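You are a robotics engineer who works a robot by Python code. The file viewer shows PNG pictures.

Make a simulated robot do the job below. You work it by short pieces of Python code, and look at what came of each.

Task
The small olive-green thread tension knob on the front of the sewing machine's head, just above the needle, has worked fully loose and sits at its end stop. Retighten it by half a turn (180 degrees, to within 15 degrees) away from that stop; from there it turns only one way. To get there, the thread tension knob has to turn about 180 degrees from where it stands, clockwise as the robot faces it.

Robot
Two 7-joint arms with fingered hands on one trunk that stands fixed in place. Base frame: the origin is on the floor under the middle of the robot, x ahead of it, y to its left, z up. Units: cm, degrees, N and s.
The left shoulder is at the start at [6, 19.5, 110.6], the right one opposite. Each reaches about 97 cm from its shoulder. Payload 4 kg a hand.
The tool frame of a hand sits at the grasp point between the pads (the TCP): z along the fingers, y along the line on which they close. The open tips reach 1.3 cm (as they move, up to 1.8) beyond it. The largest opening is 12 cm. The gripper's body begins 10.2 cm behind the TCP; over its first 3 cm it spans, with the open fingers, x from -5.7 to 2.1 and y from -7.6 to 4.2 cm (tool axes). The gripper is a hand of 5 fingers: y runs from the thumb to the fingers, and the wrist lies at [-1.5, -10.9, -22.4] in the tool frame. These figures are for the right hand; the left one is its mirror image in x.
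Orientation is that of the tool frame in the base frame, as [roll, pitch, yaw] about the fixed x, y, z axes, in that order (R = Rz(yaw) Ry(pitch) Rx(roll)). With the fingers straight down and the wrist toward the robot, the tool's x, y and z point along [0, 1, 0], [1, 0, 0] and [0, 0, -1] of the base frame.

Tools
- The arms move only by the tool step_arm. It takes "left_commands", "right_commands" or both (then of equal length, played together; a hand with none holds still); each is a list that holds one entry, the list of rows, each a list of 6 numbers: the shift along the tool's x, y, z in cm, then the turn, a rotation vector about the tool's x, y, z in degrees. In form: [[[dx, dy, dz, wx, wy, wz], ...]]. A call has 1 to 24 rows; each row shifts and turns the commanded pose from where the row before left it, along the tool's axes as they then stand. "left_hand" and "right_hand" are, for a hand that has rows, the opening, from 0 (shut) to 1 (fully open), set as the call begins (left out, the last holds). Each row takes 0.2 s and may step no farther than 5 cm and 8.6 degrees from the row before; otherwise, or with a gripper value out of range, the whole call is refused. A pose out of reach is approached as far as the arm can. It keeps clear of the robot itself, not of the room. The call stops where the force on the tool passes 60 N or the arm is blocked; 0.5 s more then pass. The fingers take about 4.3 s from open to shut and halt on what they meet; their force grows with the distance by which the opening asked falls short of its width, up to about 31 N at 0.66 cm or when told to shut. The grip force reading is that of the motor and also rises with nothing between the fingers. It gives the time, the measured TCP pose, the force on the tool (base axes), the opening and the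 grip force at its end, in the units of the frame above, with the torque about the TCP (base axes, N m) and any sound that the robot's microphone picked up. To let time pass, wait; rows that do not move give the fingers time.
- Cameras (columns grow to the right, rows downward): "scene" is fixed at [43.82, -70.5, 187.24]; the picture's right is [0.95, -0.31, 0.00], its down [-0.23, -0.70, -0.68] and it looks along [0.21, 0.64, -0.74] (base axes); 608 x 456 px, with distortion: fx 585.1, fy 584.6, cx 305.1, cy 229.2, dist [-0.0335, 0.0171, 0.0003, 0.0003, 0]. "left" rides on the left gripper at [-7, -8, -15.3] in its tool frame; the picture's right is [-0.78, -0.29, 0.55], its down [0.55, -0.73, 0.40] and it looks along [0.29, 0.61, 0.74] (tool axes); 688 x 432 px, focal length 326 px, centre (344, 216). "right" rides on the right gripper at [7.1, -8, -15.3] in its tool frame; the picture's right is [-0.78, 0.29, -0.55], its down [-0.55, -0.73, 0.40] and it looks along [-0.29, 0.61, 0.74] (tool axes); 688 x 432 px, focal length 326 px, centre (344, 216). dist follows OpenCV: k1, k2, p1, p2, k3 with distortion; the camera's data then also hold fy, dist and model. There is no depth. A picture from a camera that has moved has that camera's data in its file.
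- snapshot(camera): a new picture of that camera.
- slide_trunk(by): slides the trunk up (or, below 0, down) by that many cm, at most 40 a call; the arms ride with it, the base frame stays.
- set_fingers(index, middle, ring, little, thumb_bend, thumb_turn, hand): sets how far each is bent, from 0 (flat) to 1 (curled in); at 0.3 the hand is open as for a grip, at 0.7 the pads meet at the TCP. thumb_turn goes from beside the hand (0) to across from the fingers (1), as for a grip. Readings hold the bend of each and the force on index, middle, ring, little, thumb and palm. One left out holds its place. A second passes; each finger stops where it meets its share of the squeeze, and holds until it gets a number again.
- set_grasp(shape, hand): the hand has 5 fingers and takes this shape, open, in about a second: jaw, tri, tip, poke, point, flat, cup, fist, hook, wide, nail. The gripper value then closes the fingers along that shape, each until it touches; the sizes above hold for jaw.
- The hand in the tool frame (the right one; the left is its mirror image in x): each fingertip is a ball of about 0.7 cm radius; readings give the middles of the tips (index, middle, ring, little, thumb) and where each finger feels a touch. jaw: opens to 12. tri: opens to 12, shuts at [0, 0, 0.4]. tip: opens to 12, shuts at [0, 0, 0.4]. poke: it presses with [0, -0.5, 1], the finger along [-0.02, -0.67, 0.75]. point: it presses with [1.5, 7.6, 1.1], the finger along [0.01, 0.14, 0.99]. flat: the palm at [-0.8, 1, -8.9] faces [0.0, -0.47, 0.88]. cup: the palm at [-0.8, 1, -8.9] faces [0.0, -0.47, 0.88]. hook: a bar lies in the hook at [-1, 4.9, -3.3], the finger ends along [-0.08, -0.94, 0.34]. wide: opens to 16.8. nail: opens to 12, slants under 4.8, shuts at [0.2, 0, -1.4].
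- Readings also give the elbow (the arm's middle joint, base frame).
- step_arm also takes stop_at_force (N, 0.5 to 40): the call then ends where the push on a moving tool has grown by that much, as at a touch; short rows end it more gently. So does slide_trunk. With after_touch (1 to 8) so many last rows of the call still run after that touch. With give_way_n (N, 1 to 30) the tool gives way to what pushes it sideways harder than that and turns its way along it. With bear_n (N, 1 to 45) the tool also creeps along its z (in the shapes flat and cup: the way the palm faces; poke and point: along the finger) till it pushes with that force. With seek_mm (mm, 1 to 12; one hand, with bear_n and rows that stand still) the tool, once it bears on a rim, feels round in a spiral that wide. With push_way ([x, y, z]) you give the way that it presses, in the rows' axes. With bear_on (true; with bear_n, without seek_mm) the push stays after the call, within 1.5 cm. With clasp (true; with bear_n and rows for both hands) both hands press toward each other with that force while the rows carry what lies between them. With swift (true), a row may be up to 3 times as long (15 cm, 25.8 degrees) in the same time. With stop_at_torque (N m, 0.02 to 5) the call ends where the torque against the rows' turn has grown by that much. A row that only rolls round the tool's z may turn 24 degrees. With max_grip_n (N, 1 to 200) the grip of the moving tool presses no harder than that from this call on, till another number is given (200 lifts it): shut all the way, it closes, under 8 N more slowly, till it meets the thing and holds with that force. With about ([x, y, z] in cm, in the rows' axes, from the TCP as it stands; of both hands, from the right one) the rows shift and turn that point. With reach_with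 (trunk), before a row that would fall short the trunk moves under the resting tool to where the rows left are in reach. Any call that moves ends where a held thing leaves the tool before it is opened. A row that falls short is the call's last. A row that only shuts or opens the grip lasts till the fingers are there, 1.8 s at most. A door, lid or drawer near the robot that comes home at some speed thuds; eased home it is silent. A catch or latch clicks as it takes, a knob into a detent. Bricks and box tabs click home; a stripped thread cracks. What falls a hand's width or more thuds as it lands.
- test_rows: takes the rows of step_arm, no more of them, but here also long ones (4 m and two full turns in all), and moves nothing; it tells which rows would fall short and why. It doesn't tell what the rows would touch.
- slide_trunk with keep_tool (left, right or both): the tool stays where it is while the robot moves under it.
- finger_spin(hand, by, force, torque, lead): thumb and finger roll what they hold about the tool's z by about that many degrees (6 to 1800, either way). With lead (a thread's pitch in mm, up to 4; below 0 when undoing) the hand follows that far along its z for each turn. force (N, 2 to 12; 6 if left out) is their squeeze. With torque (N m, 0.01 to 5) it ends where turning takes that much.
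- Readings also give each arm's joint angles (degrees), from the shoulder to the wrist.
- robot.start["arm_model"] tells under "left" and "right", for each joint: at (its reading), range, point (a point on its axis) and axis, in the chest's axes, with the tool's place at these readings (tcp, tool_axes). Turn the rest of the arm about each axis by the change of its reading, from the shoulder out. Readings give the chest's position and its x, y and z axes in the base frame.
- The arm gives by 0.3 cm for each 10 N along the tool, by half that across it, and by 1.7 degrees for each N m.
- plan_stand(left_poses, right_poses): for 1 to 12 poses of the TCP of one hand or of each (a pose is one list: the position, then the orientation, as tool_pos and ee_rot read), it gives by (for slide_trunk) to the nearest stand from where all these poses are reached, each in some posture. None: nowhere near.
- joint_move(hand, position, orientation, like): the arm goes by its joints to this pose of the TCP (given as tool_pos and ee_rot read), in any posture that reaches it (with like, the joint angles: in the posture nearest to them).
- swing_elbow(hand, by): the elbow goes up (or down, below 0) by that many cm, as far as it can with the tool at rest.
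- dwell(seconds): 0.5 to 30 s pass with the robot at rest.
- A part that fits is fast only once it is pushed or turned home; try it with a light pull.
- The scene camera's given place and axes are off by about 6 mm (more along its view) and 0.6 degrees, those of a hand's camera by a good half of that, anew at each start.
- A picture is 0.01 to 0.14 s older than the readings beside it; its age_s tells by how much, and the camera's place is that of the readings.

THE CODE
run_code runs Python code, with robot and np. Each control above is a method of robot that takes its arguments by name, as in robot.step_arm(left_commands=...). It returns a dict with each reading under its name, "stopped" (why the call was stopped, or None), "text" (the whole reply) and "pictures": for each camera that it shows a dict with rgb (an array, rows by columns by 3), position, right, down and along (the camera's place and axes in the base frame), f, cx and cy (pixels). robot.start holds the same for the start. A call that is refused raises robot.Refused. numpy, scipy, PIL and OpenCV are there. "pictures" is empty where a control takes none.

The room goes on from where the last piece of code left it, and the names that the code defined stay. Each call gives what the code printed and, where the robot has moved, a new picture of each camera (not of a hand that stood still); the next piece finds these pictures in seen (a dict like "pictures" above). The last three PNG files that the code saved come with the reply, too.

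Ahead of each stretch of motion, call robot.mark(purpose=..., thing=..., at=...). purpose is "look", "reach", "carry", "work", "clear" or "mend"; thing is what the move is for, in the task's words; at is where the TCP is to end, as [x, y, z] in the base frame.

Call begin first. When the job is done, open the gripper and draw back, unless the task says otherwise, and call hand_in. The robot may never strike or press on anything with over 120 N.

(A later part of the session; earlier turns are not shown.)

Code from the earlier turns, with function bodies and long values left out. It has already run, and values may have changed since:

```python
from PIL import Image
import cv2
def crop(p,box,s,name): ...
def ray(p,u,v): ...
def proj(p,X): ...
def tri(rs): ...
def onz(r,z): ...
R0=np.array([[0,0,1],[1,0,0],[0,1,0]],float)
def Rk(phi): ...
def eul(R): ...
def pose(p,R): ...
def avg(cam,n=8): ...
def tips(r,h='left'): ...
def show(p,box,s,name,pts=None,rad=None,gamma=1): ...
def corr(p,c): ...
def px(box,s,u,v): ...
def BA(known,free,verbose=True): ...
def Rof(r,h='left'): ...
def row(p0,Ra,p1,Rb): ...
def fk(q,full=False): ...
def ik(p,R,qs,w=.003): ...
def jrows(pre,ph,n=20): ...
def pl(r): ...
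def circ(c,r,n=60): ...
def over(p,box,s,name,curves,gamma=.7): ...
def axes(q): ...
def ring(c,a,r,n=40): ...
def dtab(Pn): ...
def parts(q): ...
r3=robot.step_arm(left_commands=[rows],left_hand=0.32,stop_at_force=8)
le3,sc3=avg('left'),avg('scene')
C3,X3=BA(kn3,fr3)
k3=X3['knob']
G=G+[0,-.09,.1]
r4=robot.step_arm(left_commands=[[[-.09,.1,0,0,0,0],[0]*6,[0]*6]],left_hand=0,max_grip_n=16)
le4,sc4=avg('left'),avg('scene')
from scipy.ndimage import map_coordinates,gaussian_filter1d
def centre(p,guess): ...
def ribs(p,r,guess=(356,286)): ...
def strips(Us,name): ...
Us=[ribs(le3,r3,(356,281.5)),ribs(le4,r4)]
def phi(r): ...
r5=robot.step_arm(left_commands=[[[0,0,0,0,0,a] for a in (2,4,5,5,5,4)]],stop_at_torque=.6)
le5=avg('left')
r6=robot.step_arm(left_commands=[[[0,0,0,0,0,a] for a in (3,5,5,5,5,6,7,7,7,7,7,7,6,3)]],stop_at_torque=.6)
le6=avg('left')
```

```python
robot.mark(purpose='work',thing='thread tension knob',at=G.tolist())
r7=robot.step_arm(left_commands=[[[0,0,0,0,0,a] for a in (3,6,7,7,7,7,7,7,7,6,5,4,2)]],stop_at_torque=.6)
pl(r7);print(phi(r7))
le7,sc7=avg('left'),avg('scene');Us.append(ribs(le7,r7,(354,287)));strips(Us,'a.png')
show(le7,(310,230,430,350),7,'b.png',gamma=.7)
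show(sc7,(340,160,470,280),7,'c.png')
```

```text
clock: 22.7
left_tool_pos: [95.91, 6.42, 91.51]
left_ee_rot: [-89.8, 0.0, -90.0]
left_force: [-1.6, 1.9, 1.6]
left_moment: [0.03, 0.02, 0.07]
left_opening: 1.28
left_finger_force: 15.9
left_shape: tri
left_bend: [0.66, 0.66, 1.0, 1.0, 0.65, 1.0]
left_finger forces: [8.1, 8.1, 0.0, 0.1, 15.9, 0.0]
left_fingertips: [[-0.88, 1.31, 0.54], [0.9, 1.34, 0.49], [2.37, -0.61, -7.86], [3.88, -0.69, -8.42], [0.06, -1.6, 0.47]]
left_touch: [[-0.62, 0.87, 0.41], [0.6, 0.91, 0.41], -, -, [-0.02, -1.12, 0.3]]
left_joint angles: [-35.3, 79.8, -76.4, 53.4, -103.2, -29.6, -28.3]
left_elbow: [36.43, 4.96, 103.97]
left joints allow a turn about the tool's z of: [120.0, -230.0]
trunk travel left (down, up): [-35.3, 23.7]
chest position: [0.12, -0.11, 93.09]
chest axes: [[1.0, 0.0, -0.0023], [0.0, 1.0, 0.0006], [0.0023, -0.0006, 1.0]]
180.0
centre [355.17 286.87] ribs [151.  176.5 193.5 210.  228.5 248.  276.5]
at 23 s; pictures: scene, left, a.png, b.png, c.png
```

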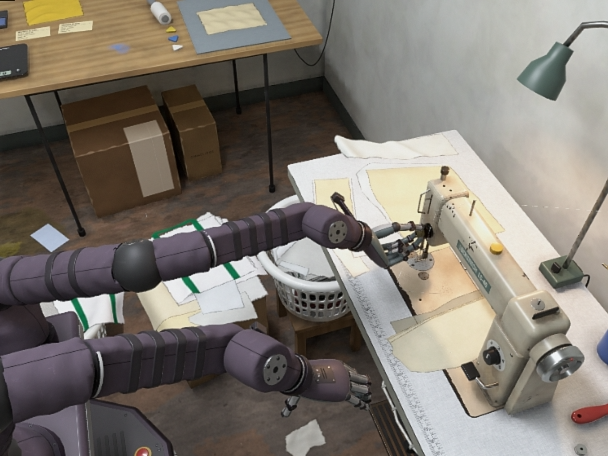

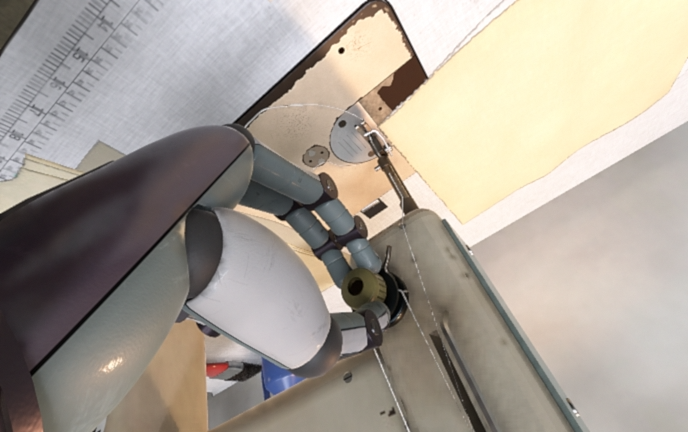

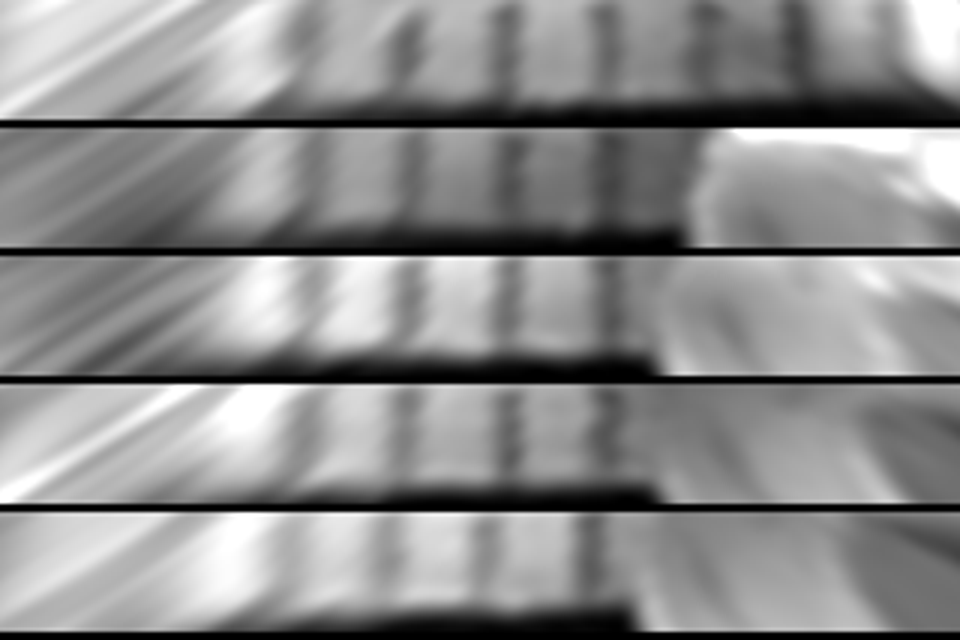

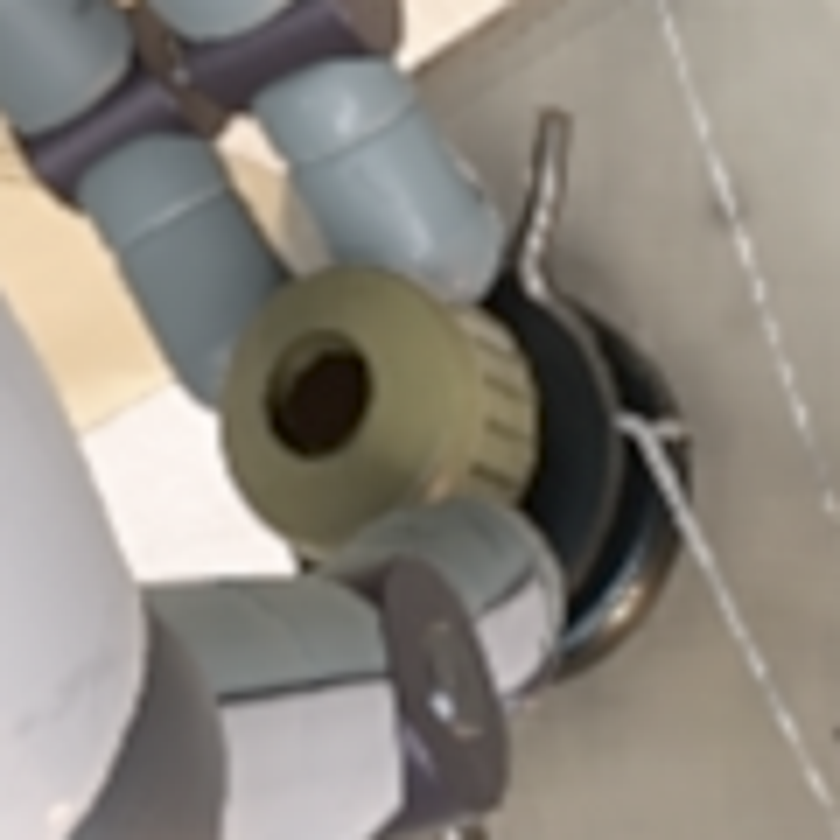

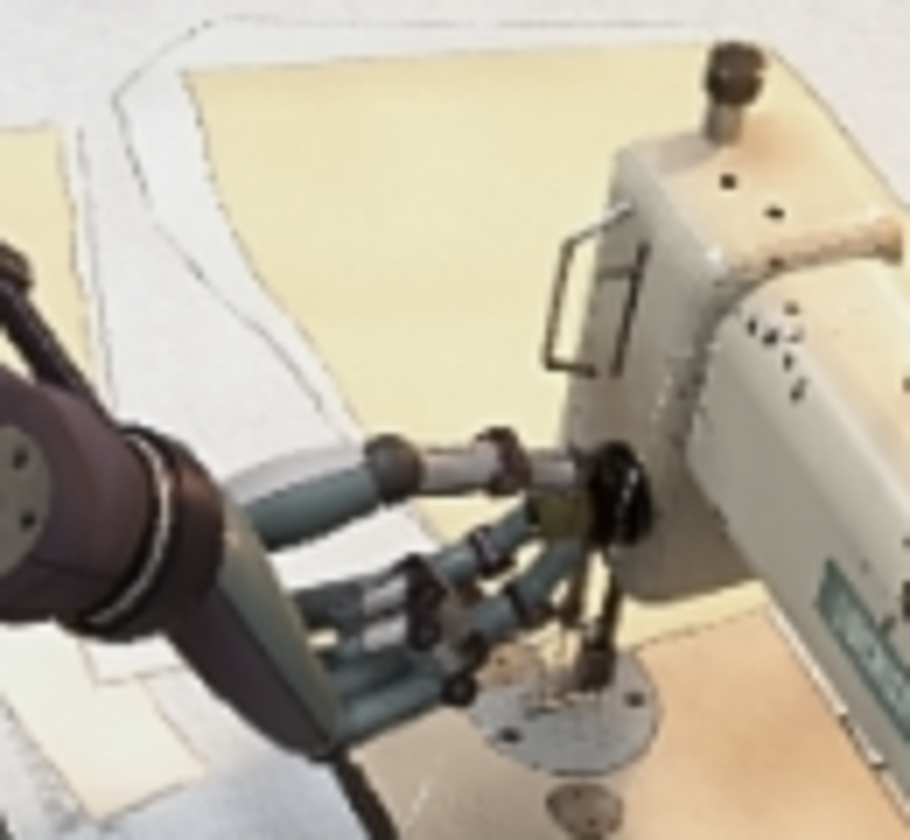

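```python
end=G-[14,0,0]
back=[[0,0,-d,0,0,0] for d in (.7,1.5,2.3,2.7,2.7,2.3,1.3,.5)]
t=robot.test_rows(left_commands=[back]);print(t['text']);assert 'every row' in t['text']
robot.mark(purpose='clear',thing='thread tension knob',at=end.tolist())
r8=robot.step_arm(left_commands=[[[0]*6]],left_hand=0.35)
print(r8['left_opening'],r8['left_finger forces'],r8['left_fingertips'])
le8=avg('left',4)
assert r8['left_opening']>3.4
r9=robot.step_arm(left_commands=[back]);pl(r9)
le9,sc9=avg('left'),avg('scene')
Us.append(ribs(le8,r8,(355,286)));strips(Us,'a.png')
show(le8,(310,230,430,350),7,'b.png',gamma=.7)
show(le9,(390,300,490,400),8,'c.png',gamma=.7)
```

```text
every row is in reach
left fingertips at the last pose, as now bent (base frame): [[82.4, 7.2, 90.1], [82.4, 5.4, 90.1], [74.0, 3.9, 91.9], [73.5, 2.5, 91.9], [82.3, 6.3, 93.0]]
4.23 [0.0, 0.1, 0.0, 0.1, 0.0, 0.0] [[-0.9, 2.78, 0.52], [0.94, 2.78, 0.53], [2.42, -0.95, -6.61], [3.69, -1.09, -7.33], [0.07, -2.86, 0.49]]
clock: 26.4
left_tool_pos: [81.99, 6.21, 91.42]
left_ee_rot: [-89.9, 0.1, -90.0]
left_force: [-0.3, 0.3, 1.1]
left_moment: [0.0, 0.01, -0.01]
left_opening: 4.23
left_finger_force: 0.0
left_shape: tri
left_bend: [0.56, 0.56, 0.95, 0.96, 0.56, 1.0]
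left_finger forces: [0.1, 0.0, 0.0, 0.1, 0.0, 0.0]
left_fingertips: [[-0.9, 2.78, 0.52], [0.94, 2.78, 0.53], [2.42, -0.95, -6.61], [3.69, -1.09, -7.33], [0.07, -2.86, 0.49]]
left_joint angles: [-61.1, 68.0, -68.8, 99.1, -63.5, -17.5, -78.7]
left_elbow: [25.18, -1.84, 113.71]
left joints allow a turn about the tool's z of: [100.0, -360.0]
trunk travel left (down, up): [-35.3, 23.7]
chest position: [0.1, -0.11, 93.11]
chest axes: [[1.0, 0.0, -0.0021], [0.0, 1.0, 0.0009], [0.0021, -0.0009, 1.0]]
centre [357.17 287.34] ribs [144.  176.  193.5 211.  228.  244.5 259.5 276.5]
at 26 s; pictures: scene, left, a.png, b.png, c.png
```

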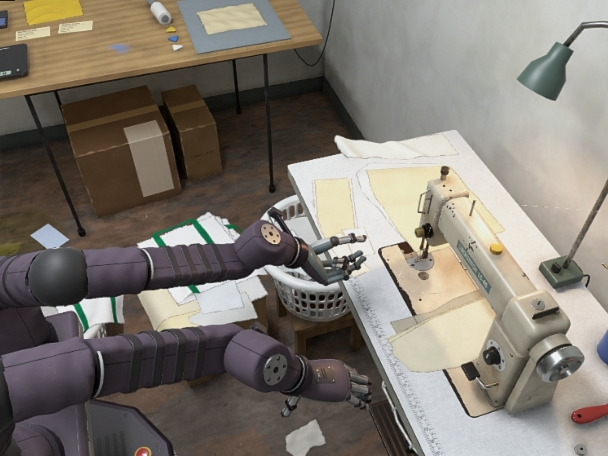

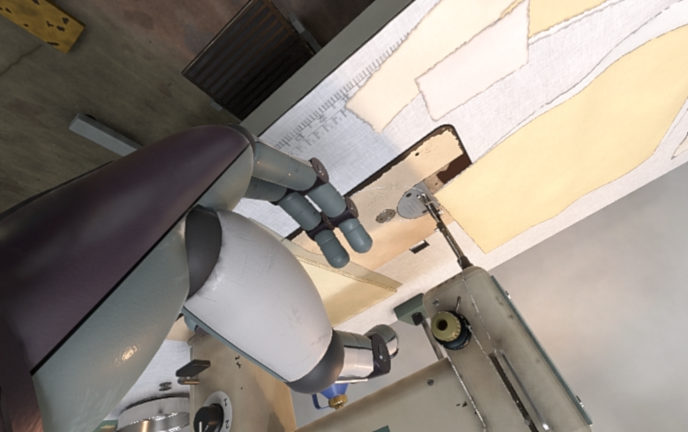

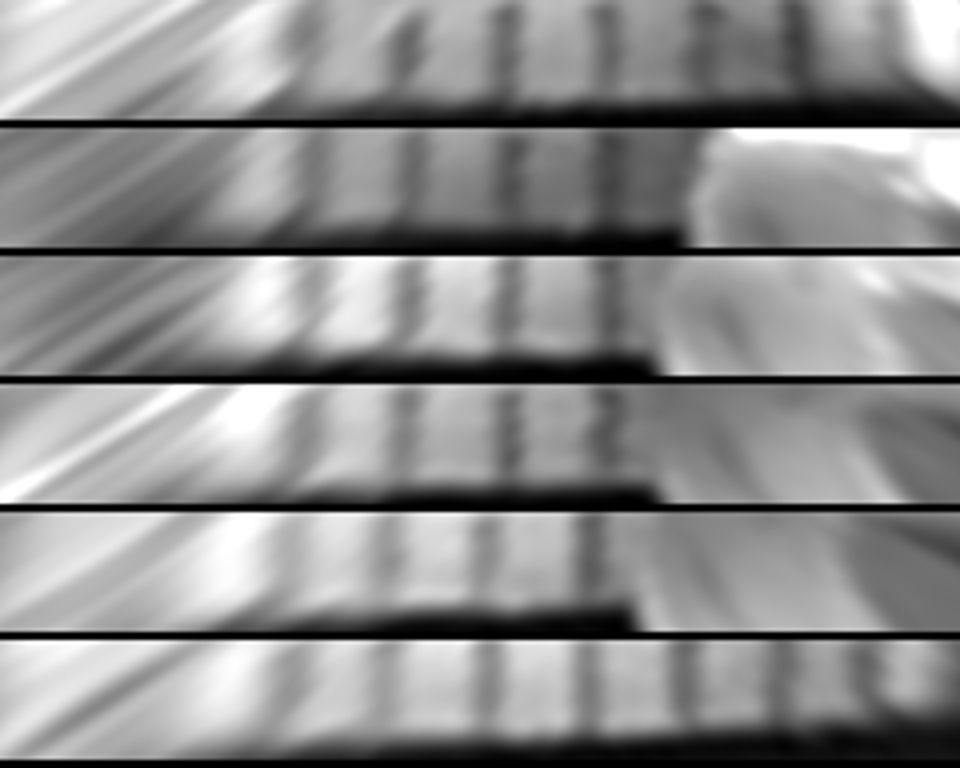

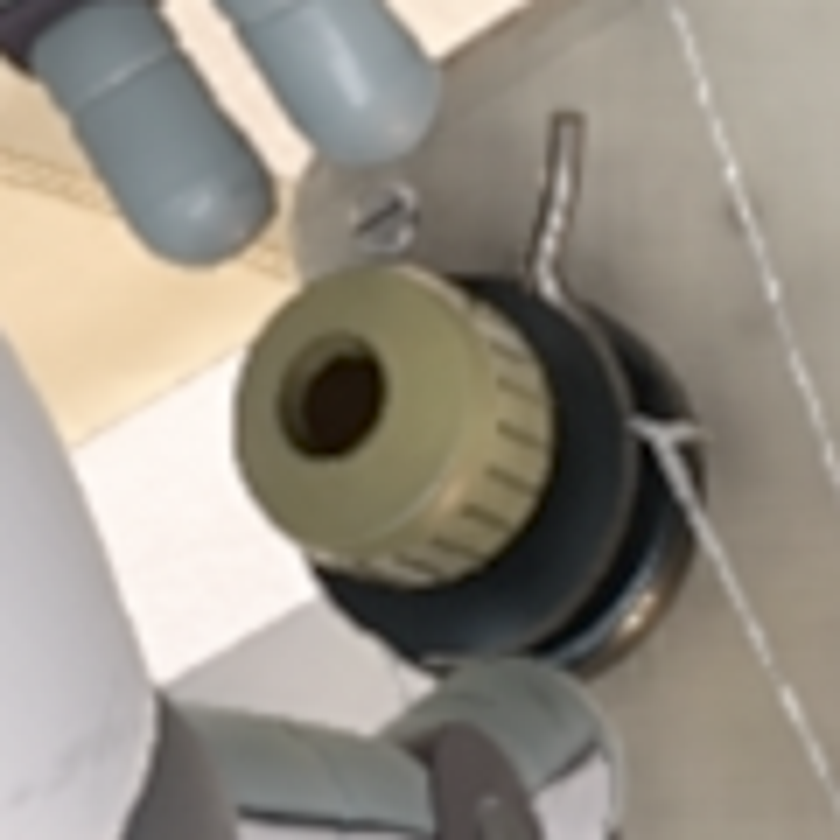

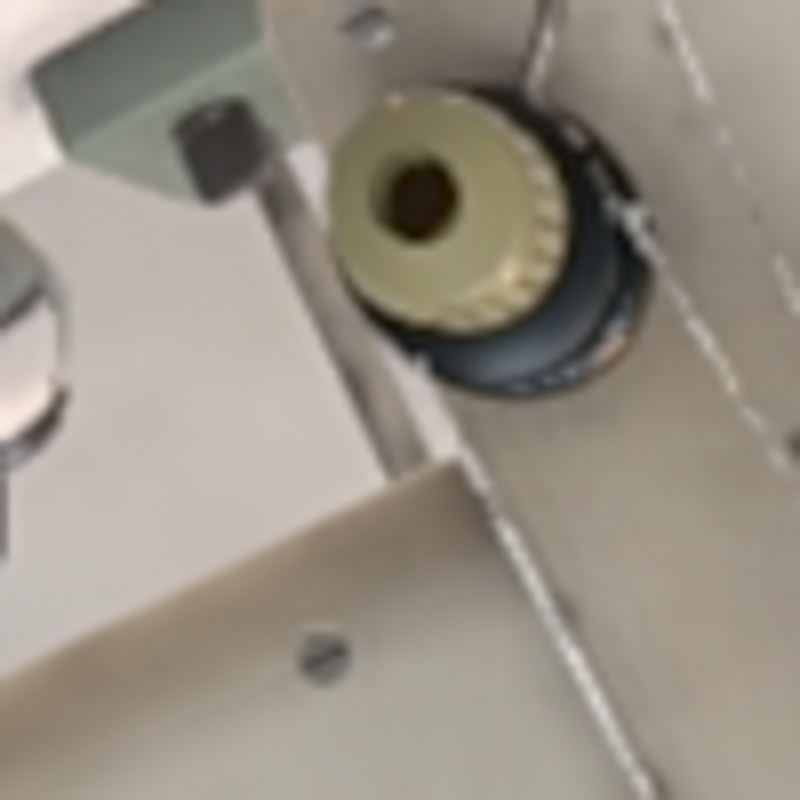

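Request:
hand_in()

```text
Handed in.
```

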